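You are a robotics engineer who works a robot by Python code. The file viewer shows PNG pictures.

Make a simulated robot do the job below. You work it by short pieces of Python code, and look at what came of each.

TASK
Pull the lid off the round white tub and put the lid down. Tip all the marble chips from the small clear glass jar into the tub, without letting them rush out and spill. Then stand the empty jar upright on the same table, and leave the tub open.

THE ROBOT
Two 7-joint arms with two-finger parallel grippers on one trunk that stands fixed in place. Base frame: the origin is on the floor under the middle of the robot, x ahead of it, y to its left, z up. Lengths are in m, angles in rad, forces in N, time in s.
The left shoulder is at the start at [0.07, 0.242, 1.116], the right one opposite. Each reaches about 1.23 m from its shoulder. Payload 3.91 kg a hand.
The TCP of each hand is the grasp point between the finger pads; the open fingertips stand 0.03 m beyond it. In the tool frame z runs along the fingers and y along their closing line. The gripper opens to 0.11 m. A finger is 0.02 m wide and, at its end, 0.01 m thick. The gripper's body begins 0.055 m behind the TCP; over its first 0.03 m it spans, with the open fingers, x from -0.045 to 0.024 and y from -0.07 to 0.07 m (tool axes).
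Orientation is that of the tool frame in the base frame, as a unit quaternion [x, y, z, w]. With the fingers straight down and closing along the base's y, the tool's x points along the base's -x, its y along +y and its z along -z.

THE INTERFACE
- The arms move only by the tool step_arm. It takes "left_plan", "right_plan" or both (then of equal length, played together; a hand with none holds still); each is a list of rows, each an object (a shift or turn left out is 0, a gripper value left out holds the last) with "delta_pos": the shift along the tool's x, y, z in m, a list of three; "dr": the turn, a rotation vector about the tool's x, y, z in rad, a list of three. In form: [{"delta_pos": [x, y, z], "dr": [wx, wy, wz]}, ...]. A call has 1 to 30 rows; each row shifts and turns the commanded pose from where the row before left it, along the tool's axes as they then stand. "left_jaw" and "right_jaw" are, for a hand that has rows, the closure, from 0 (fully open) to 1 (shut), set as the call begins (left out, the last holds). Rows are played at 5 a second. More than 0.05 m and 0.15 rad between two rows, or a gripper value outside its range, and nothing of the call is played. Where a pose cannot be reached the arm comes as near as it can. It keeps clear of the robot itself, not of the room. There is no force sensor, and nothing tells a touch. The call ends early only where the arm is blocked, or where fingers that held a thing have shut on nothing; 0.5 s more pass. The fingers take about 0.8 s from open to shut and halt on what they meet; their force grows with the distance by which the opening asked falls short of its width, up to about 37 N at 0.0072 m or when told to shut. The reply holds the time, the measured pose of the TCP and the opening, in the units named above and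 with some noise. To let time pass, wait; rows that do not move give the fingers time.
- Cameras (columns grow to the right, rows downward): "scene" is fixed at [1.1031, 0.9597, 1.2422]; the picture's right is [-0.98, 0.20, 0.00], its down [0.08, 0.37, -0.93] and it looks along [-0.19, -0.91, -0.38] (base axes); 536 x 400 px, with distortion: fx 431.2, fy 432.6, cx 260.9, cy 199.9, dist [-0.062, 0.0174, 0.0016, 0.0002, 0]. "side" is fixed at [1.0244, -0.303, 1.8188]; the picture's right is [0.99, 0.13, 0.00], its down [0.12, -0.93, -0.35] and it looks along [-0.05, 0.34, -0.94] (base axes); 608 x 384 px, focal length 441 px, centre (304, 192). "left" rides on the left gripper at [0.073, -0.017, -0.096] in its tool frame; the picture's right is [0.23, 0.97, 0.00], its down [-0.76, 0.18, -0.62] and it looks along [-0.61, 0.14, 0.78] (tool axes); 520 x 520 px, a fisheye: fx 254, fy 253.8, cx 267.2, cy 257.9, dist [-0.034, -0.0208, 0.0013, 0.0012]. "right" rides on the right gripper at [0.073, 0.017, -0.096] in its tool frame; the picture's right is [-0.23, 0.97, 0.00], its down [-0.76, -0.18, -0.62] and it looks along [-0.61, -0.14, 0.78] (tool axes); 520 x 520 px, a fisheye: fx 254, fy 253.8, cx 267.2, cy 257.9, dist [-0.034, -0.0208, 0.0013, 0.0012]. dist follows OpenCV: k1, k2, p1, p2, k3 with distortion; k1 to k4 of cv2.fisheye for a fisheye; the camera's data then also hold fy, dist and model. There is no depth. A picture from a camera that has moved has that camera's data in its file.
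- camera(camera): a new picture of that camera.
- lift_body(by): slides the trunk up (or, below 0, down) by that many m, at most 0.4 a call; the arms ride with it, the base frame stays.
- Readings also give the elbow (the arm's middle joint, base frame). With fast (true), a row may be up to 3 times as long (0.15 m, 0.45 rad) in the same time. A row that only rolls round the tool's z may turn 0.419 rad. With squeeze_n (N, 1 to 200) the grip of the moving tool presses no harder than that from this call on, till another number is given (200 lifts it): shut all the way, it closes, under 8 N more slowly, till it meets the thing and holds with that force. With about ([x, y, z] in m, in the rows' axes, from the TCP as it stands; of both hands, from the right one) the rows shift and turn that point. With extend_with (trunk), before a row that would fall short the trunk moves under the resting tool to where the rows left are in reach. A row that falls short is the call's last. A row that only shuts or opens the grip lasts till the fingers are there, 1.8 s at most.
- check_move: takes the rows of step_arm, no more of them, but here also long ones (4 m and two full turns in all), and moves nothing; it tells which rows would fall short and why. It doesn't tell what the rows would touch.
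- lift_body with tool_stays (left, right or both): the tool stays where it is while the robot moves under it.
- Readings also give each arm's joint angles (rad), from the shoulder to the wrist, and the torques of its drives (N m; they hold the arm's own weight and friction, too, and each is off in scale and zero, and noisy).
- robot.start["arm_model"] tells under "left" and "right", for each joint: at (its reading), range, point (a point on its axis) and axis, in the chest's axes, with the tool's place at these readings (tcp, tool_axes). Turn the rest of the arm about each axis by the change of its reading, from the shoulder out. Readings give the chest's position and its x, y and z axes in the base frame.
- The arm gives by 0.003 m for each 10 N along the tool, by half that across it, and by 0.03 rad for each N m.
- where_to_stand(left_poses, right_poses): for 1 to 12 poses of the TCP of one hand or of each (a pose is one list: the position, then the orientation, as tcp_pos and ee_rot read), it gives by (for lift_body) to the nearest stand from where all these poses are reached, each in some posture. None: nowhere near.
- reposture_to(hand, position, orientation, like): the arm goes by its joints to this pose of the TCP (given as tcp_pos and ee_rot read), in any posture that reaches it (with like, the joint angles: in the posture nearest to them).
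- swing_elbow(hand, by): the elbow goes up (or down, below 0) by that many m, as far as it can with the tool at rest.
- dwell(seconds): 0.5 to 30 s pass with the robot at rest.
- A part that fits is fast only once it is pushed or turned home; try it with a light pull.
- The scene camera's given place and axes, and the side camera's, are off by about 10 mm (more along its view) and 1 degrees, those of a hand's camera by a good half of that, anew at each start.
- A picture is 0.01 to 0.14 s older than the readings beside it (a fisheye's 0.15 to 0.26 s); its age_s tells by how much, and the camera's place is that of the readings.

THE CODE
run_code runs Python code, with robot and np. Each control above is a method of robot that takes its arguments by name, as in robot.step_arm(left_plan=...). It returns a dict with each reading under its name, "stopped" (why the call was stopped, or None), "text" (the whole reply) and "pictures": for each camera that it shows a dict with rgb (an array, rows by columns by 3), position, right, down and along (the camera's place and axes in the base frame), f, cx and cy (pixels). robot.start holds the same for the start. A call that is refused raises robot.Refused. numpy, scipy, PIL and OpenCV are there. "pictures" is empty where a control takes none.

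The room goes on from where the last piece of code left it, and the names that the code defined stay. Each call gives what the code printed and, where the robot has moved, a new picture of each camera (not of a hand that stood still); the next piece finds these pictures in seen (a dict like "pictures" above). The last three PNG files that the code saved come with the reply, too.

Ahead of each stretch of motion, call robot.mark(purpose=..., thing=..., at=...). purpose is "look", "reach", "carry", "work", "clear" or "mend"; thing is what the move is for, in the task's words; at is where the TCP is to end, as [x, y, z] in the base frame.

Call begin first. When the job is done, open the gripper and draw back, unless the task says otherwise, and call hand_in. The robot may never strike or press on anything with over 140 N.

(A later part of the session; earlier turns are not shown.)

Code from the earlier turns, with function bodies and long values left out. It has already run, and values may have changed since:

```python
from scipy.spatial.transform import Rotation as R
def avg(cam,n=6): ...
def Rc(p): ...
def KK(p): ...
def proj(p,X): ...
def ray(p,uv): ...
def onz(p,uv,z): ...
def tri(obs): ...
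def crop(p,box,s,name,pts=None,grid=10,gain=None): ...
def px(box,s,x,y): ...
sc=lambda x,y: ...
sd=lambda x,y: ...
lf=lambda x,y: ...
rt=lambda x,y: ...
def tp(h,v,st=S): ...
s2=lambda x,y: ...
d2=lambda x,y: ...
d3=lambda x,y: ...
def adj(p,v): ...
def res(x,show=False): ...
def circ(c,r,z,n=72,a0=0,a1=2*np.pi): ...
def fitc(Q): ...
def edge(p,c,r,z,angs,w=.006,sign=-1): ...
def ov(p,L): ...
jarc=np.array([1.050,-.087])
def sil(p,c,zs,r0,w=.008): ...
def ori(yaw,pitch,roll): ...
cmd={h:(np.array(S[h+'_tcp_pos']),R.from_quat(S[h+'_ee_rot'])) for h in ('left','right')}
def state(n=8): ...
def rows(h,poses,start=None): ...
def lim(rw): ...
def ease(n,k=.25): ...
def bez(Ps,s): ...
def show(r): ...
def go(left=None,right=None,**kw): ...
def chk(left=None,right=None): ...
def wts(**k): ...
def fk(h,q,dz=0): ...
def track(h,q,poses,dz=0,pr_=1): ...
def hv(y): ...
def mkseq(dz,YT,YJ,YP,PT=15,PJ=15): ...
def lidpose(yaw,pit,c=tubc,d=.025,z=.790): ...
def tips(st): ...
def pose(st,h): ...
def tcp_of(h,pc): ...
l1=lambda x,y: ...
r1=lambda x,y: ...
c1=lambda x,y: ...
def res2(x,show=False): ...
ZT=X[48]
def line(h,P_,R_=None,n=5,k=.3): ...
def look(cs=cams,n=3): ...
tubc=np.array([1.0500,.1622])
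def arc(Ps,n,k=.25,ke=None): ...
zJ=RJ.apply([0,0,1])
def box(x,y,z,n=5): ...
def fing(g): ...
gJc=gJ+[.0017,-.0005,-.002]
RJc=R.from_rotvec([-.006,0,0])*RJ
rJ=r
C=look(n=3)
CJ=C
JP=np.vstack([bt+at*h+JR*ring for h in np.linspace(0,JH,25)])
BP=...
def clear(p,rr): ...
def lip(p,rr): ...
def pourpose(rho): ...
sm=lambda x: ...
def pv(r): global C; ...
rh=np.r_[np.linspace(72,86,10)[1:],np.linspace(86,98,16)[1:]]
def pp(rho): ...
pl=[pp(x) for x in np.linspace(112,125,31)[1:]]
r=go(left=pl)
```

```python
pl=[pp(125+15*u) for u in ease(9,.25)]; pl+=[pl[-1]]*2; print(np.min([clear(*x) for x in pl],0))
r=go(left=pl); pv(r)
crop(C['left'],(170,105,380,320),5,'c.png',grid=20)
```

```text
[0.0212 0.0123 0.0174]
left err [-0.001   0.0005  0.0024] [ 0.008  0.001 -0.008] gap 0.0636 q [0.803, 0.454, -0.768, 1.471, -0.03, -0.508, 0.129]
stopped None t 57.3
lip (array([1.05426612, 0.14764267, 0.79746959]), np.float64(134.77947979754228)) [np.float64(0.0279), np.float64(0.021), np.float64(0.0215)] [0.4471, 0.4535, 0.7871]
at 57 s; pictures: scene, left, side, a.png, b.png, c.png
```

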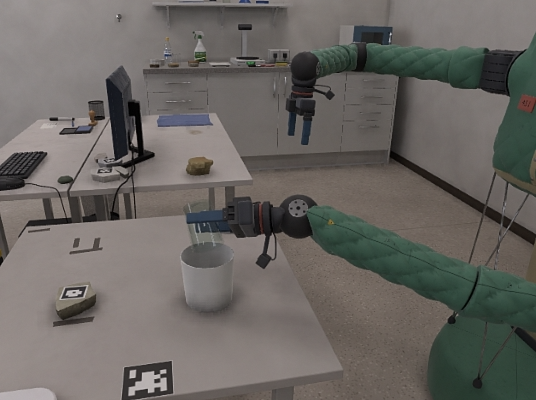

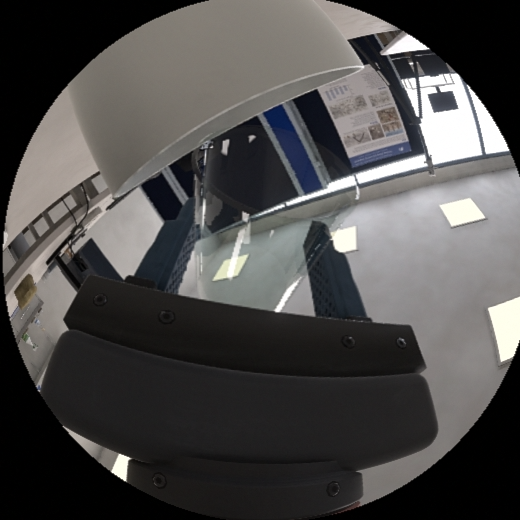

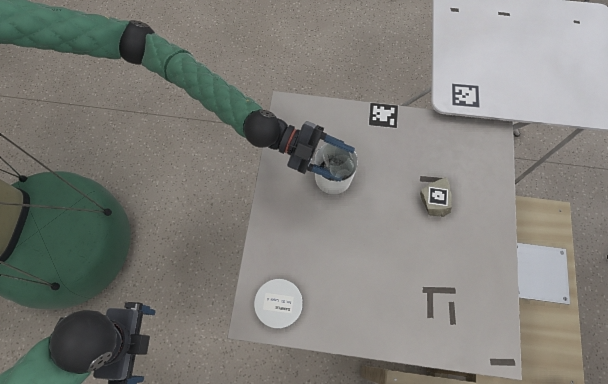

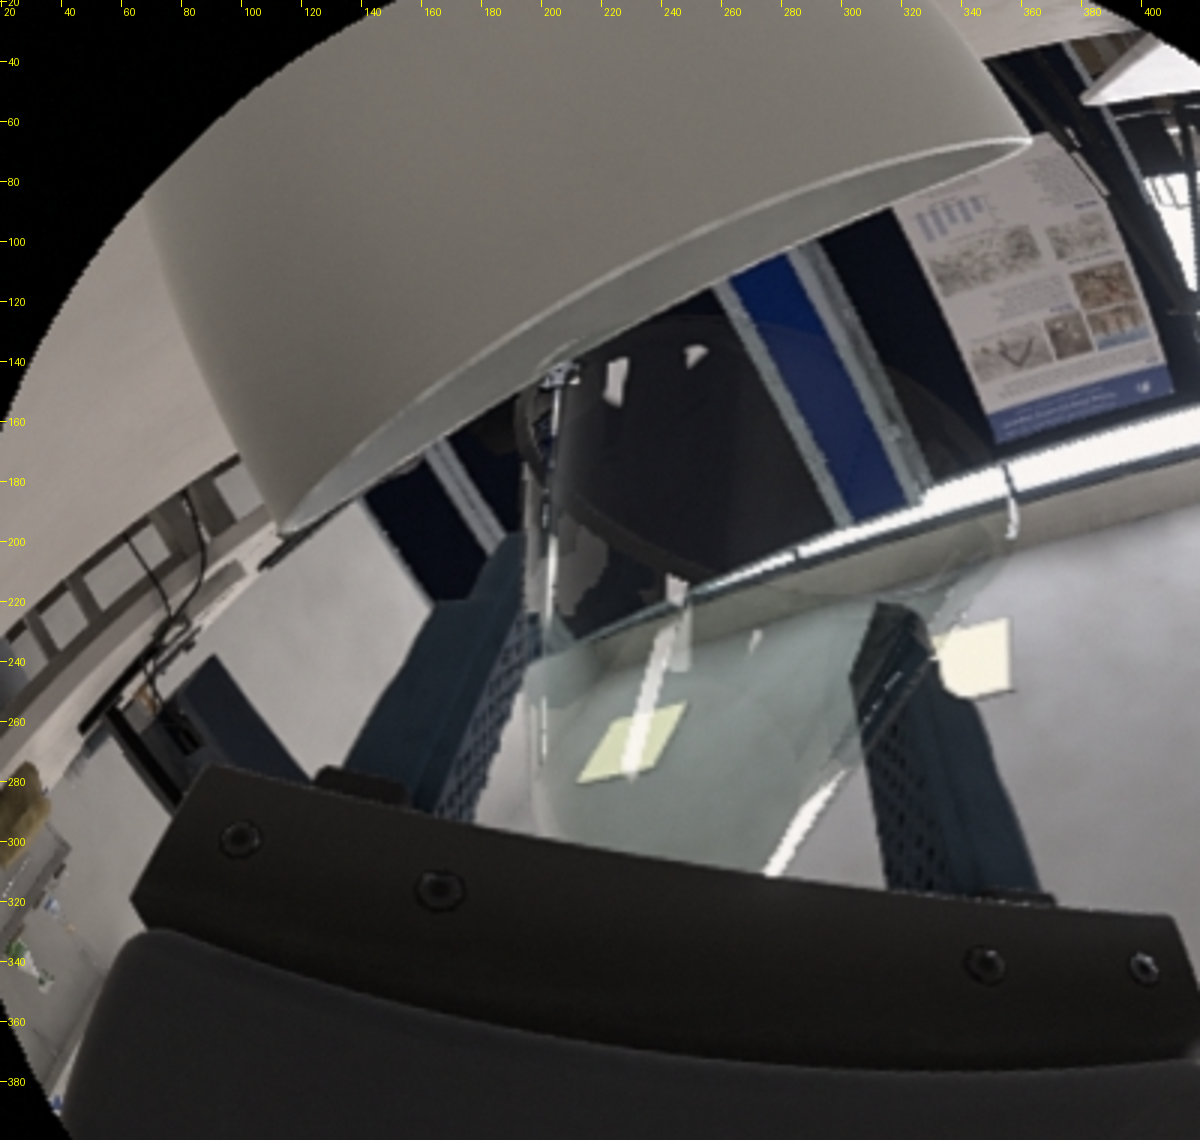

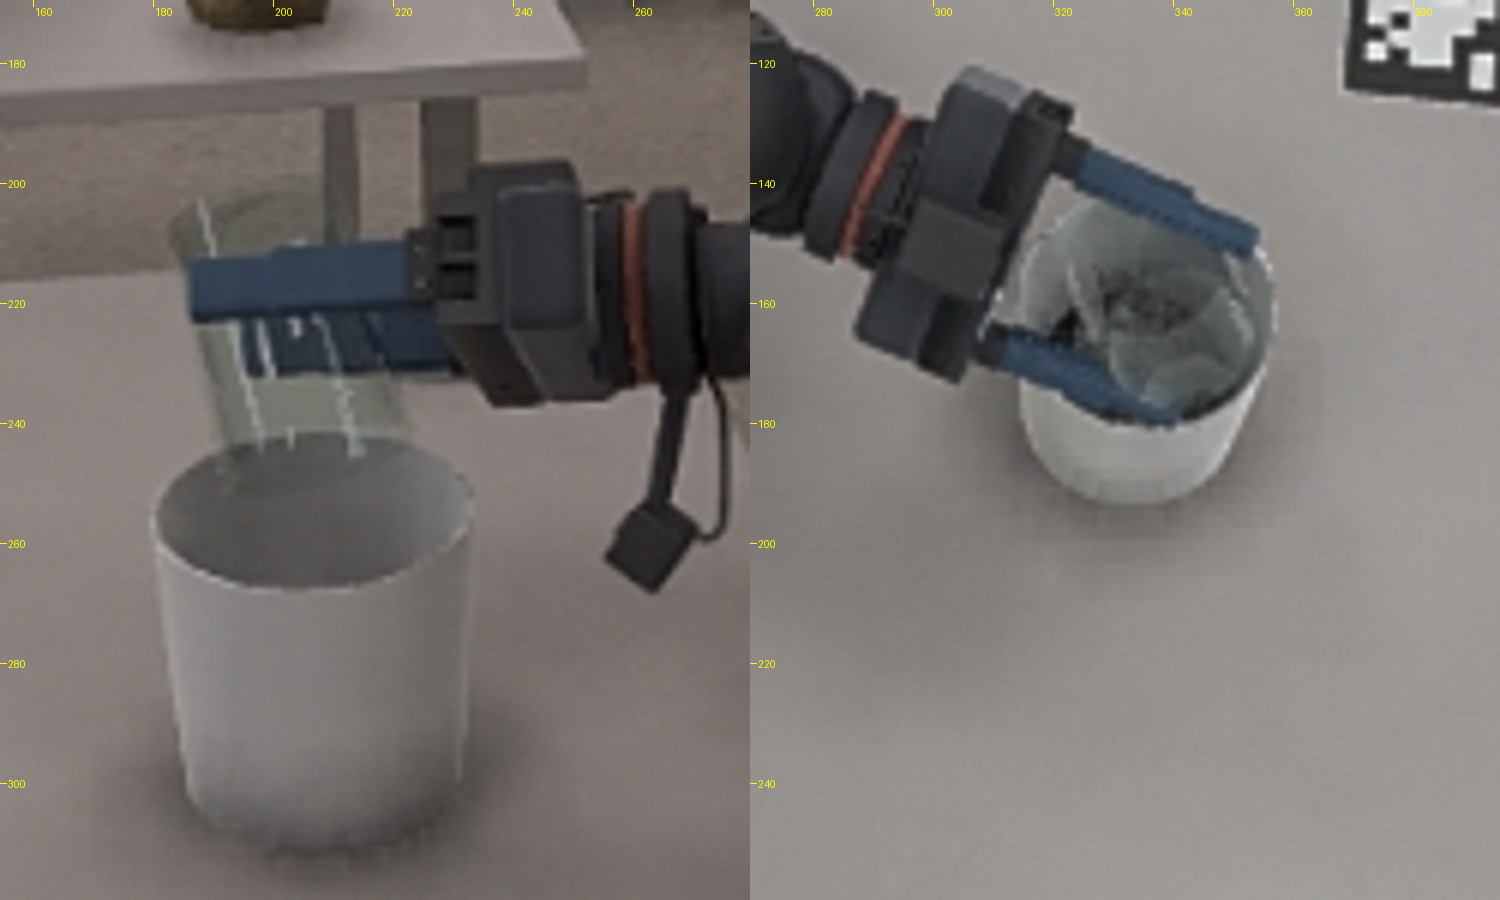

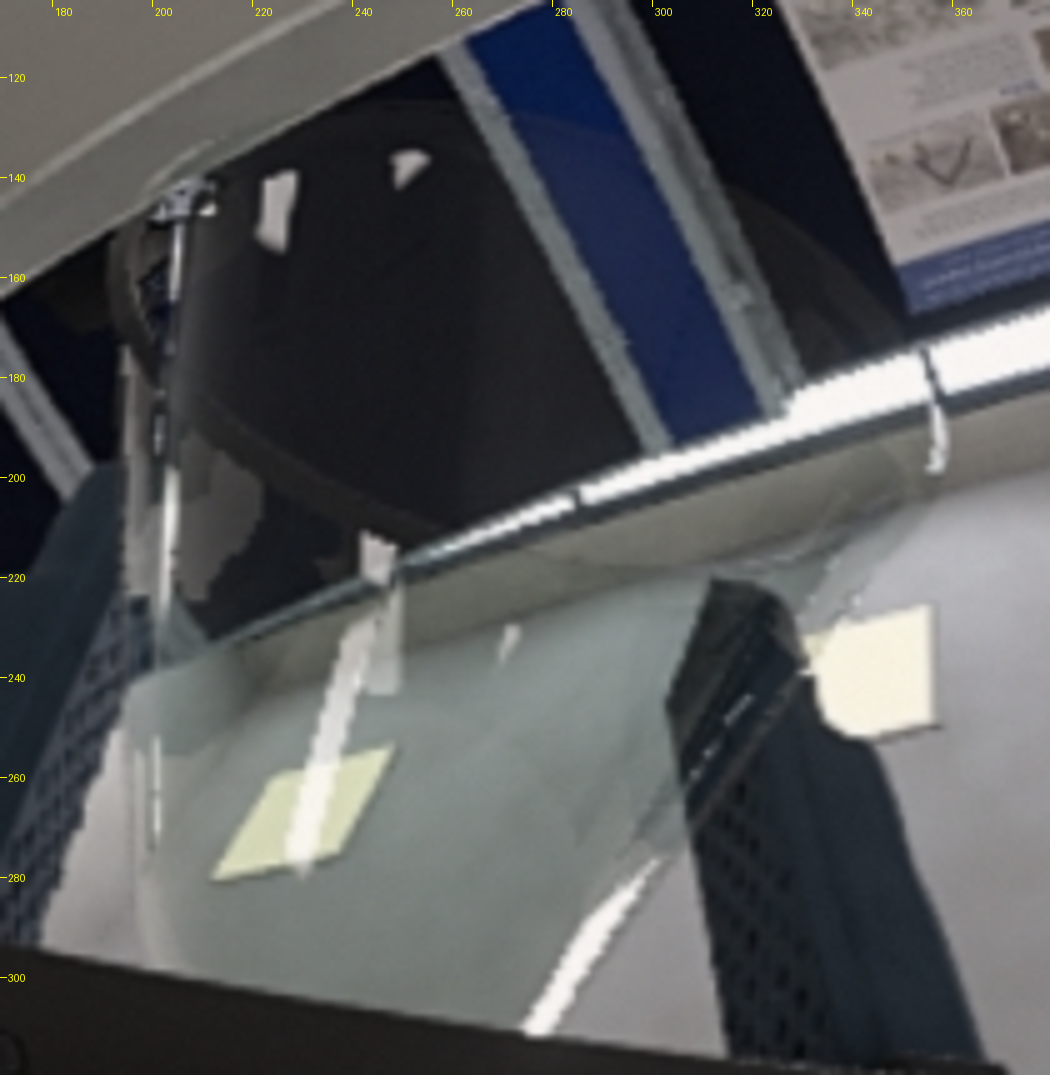

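```python
p0,r0=cmd['left']; dnJ=gJc+[0,0,-.0005]; n=30
Q,s=arc([p0,p0+[0,-.06,.03],[1.044,-.086,.88],dnJ+[0,0,.09],dnJ],n,.35,.35)
v=np.r_[ease(23,.2),np.ones(7)]
pl=[(q,R.from_rotvec([-.006*u,0,0])*ori(-14.5+4.5*u,5.8+9.2*u,-140*(1-u))) for q,u in zip(Q,v)]
cl=np.array([clear(*x) for x in pl]); print(cl.min(0),lim(rows('left',pl)))
print([round((p+rr.apply(np.vstack([JP,BP])))[:,2].min()-ZT,3) for p,rr in pl[-12:]])
t=robot.check_move(left_plan=rows('left',pl))['text']; print(t)
if cl.min()>.012 and 'every row' in t:
    robot.mark(purpose='carry',thing='empty glass jar',at=dnJ.tolist())
    r=go(left=pl); print(r['left_tcp_pos'],rJ['left_tcp_pos'])
    C=look(n=3)
    L=[(jarc,.0325,.778),(jarc,.031,ZT),(tubc,.055,.797)]
    crop(C['left'],(120,70,400,330),4,'a.png',ov(CJ['left'],L),grid=20)
    crop(C['scene'],(160,170,300,320),6,'b.png',ov(C['scene'],L),grid=20)
```

```text
[0.0261 0.018  0.0181] (np.float64(0.016377482480790934), np.float64(0.13203201853404153))
[np.float64(0.084), np.float64(0.072), np.float64(0.06), np.float64(0.048), np.float64(0.037), np.float64(0.027), np.float64(0.018), np.float64(0.011), np.float64(0.005), np.float64(0.002), np.float64(-0.001), np.float64(-0.002)]
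every row is in reach
left err [-0.0017  0.0015  0.0012] [ 0.004 -0.001 -0.004] gap 0.0636 q [1.333, 0.229, -1.847, 1.215, -0.126, -0.827, -1.269]
stopped None t 63.7
[1.0424, -0.0847, 0.7302] [1.0431, -0.0853, 0.7303]
at 64 s; pictures: scene, left, side, a.png, b.png
```

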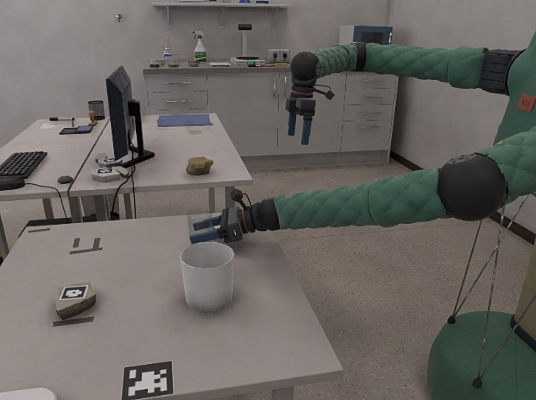

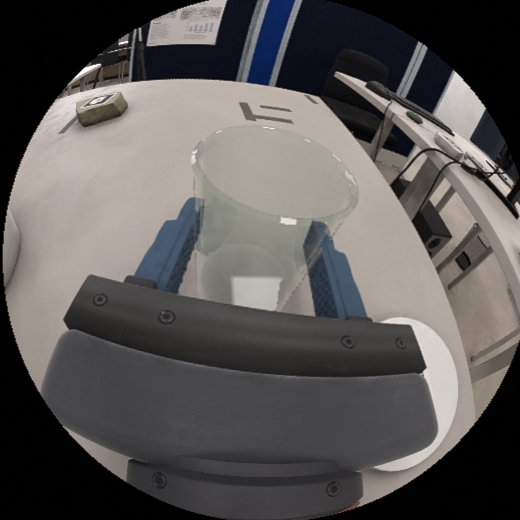

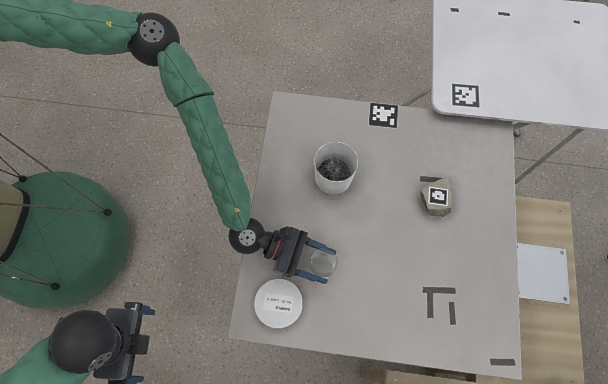

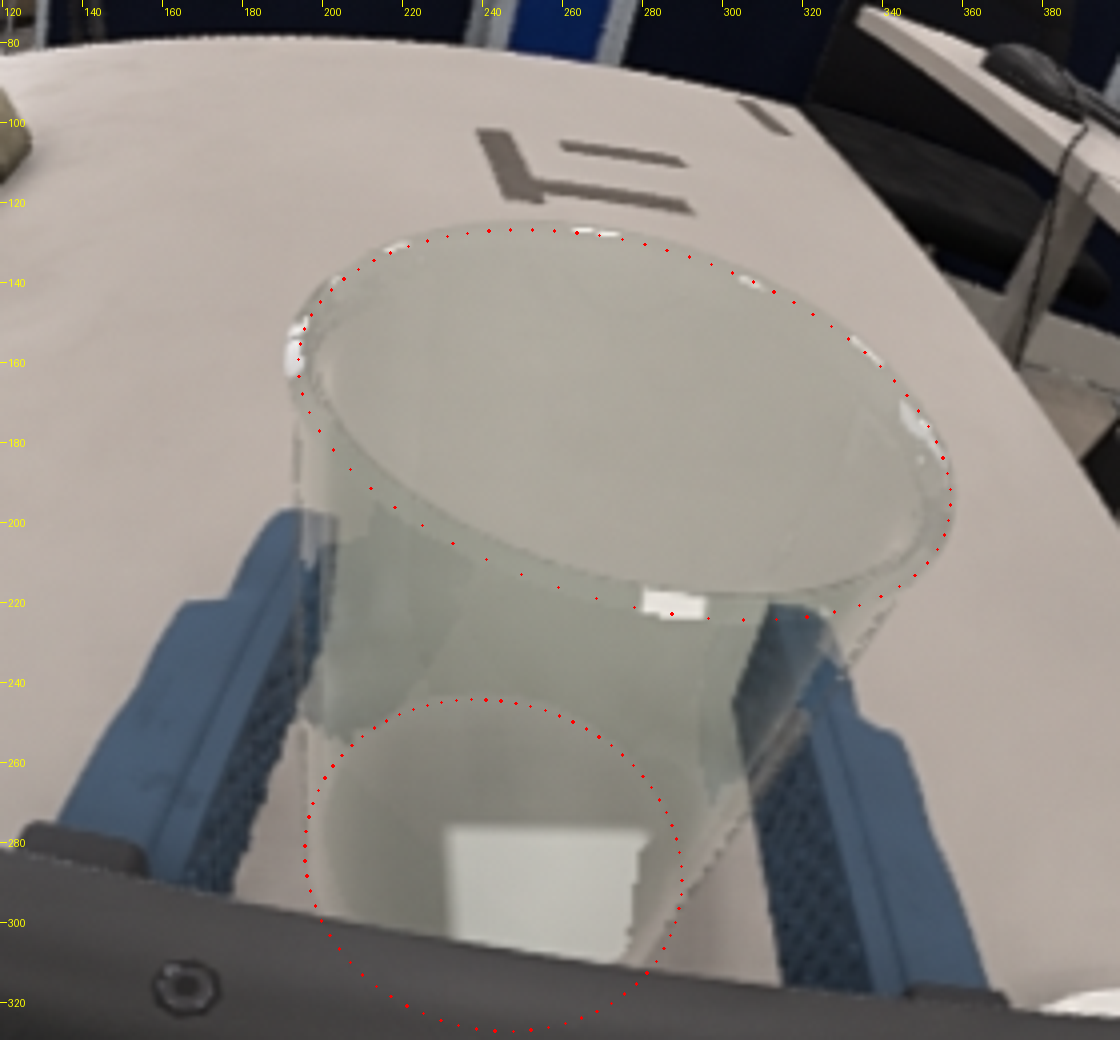

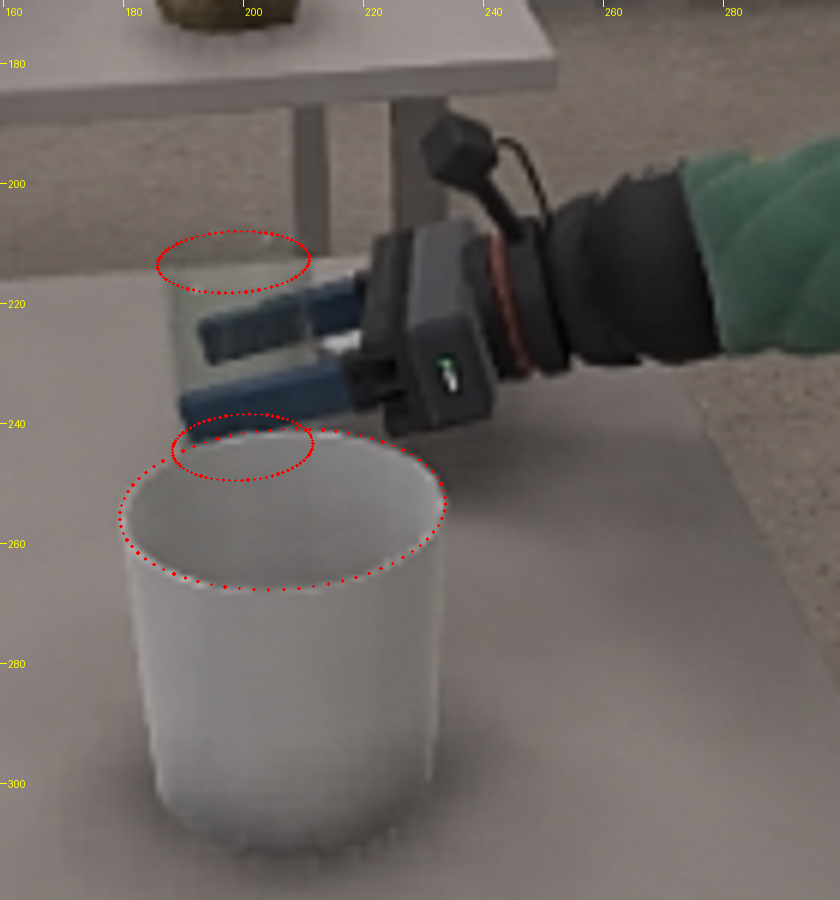

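```python
p0=cmd['left'][0]; end=np.array([.87,-.03,.85])
Q,s=arc([p0,p0-.10*zJ,end],12,.3)
robot.mark(purpose='clear',thing='empty glass jar',at=end.tolist())
r=go(left=[cmd['left']],left_jaw=0)
if r['left_finger_gap']>.1: r=go(left=[(q,RJc) for q in Q])
C=look(n=6)
crop(C['side'],(220,70,540,384),4,'a.png',grid=20)
crop(C['left'],(0,100,420,340),3,'b.png',grid=20)
crop(C['scene'],(0,190,360,400),4,'c.png',grid=20)
```

```text
left err [-0.0034  0.002  -0.0003] [ 0.002 -0.001 -0.005] gap 0.1096 q [1.332, 0.227, -1.847, 1.213, -0.126, -0.827, -1.269]
stopped None t 64.7
left err [-0.003   0.0013  0.0001] [ 0.004 -0.001 -0.004] gap 0.1096 q [1.463, 0.497, -1.845, 1.852, -0.031, -1.168, -1.361]
stopped None t 67.4
at 67 s; pictures: scene, left, side, a.png, b.png, c.png
```

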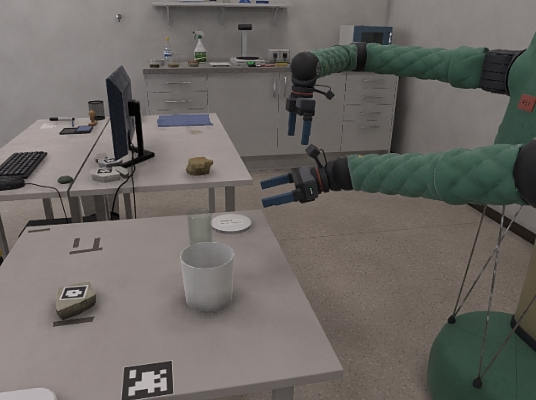

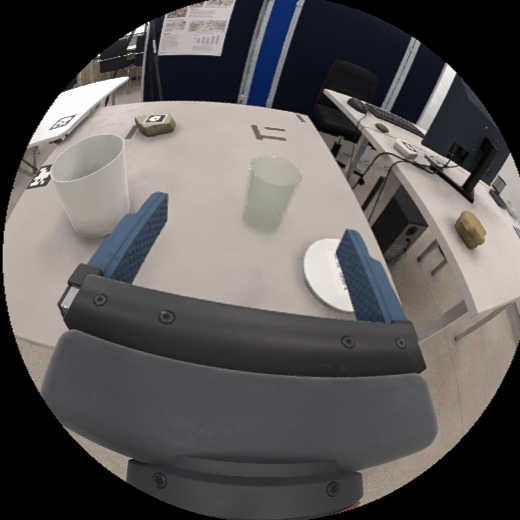

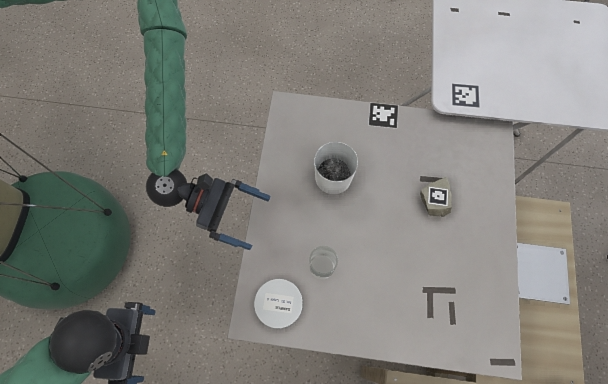

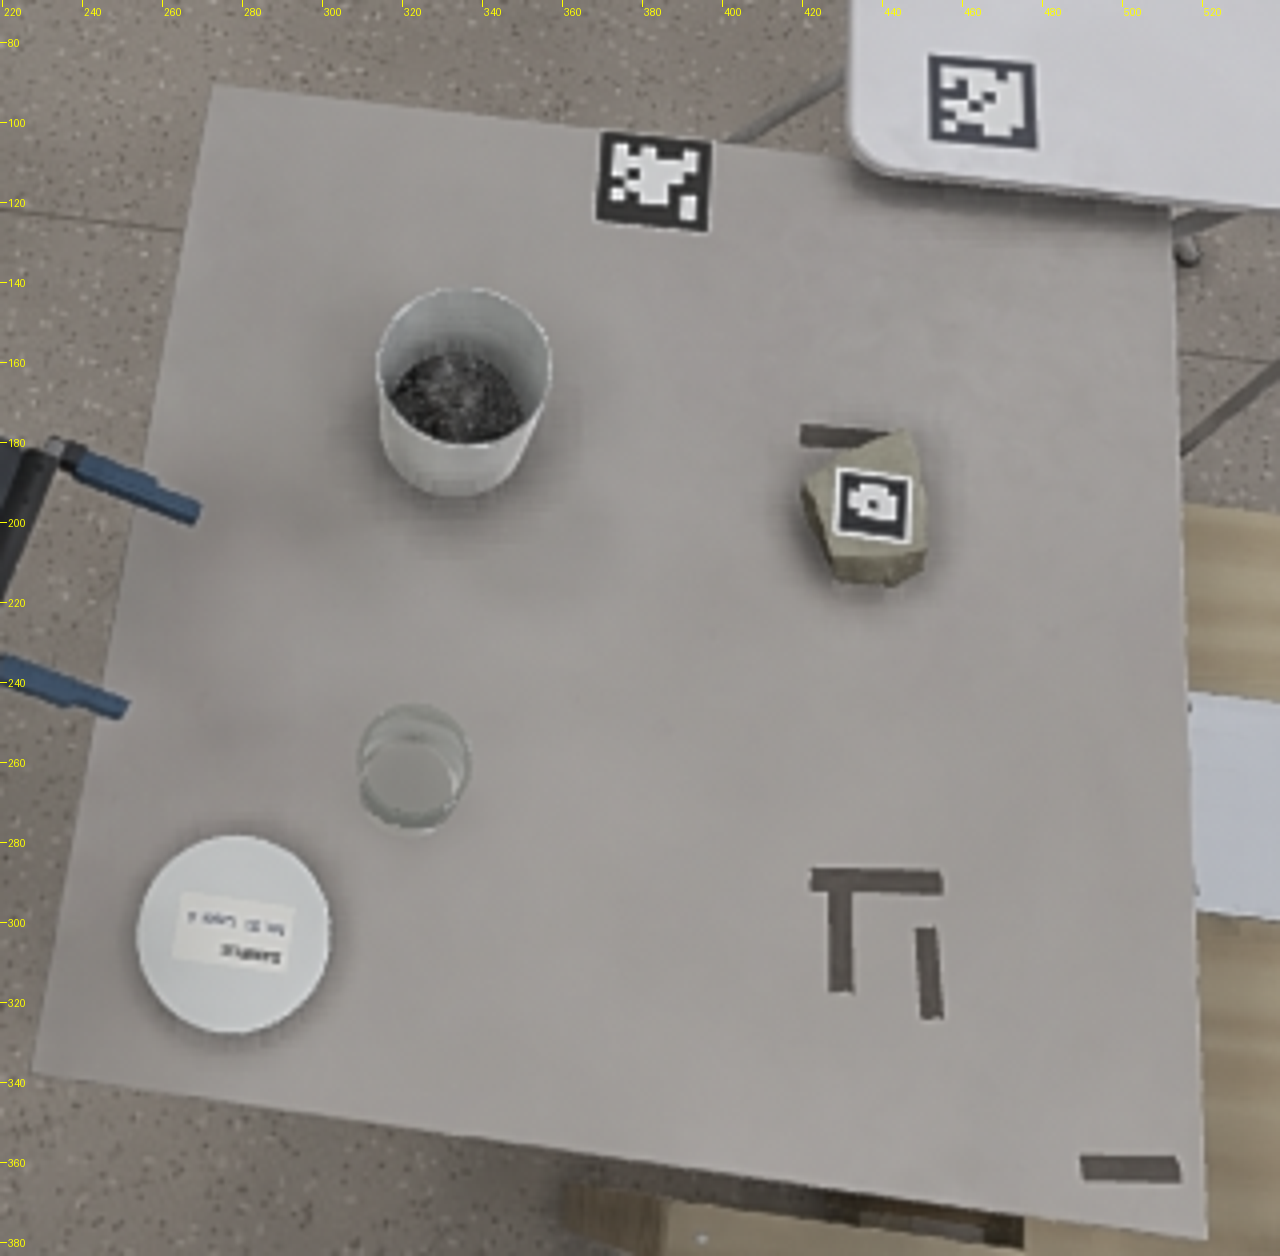

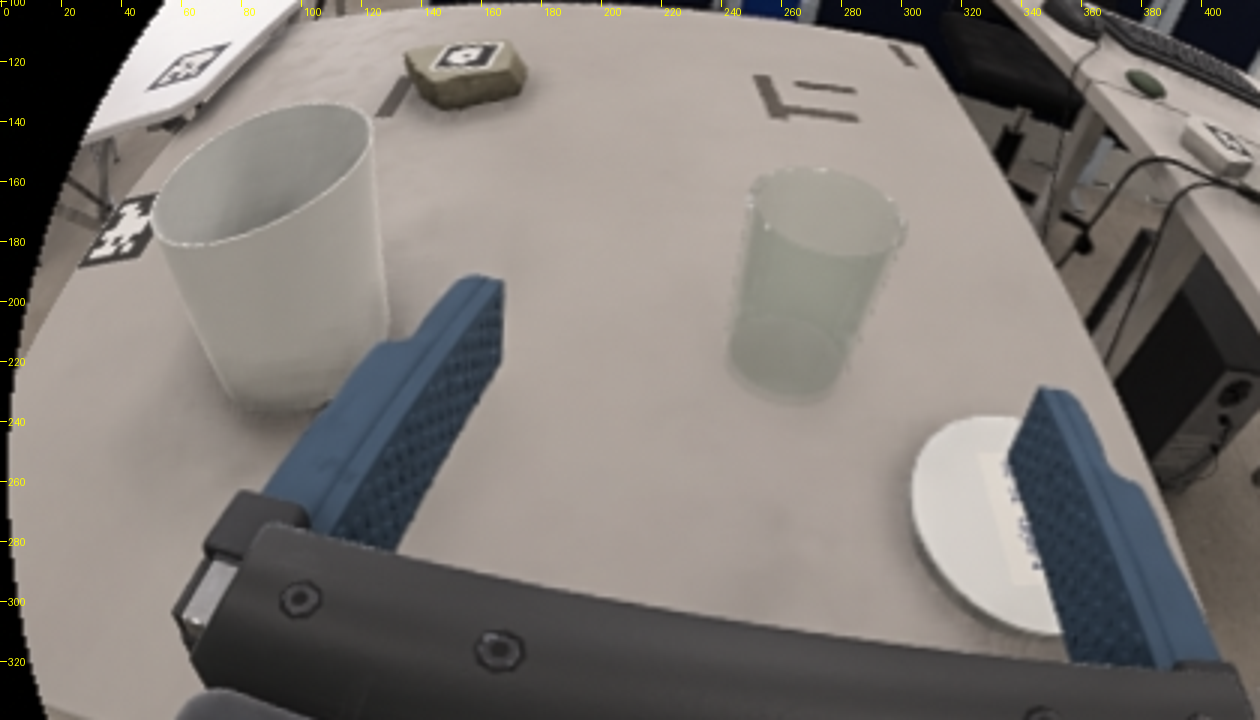

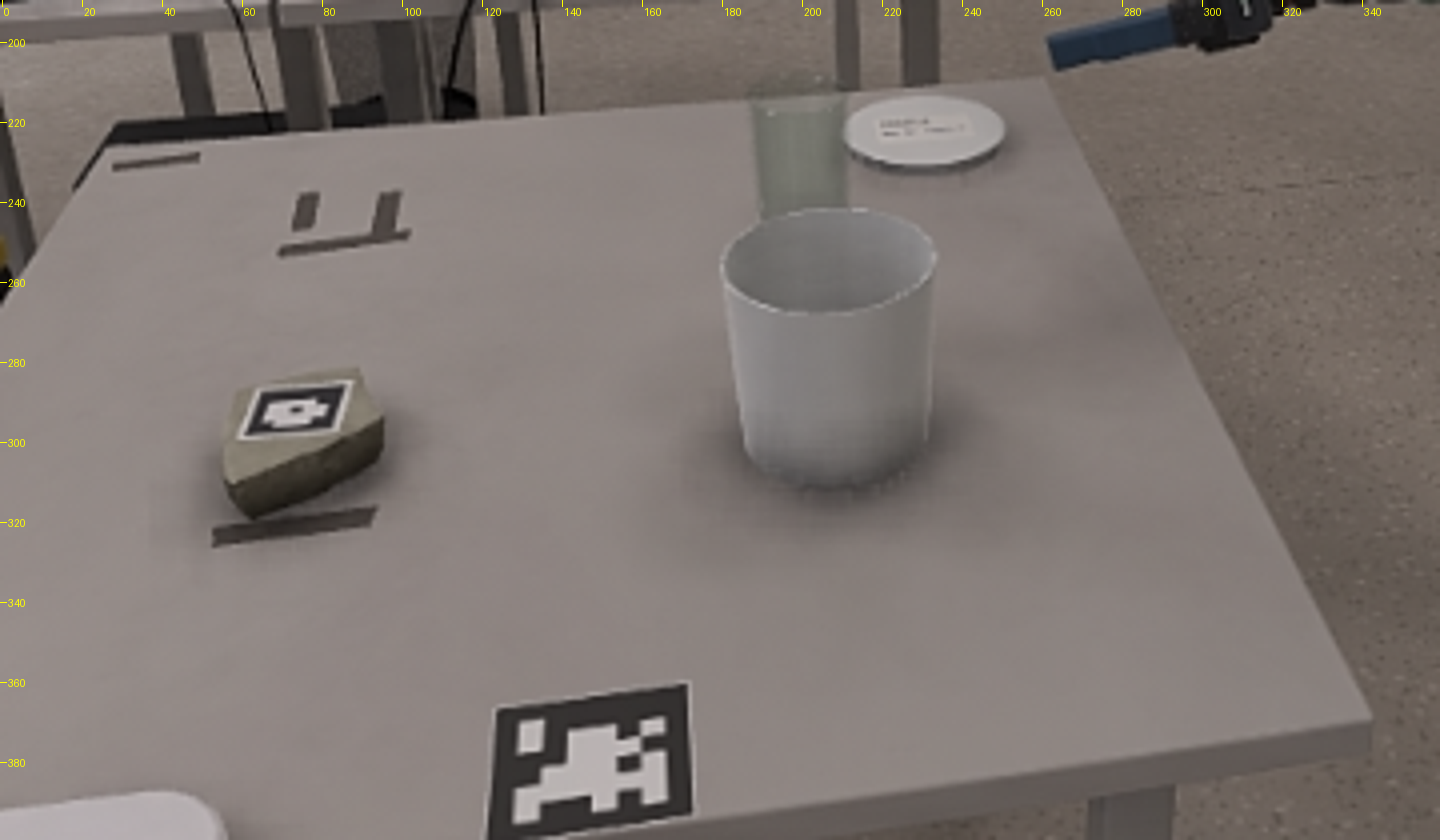

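Request:
hand_in()

```text
Handed in.
```

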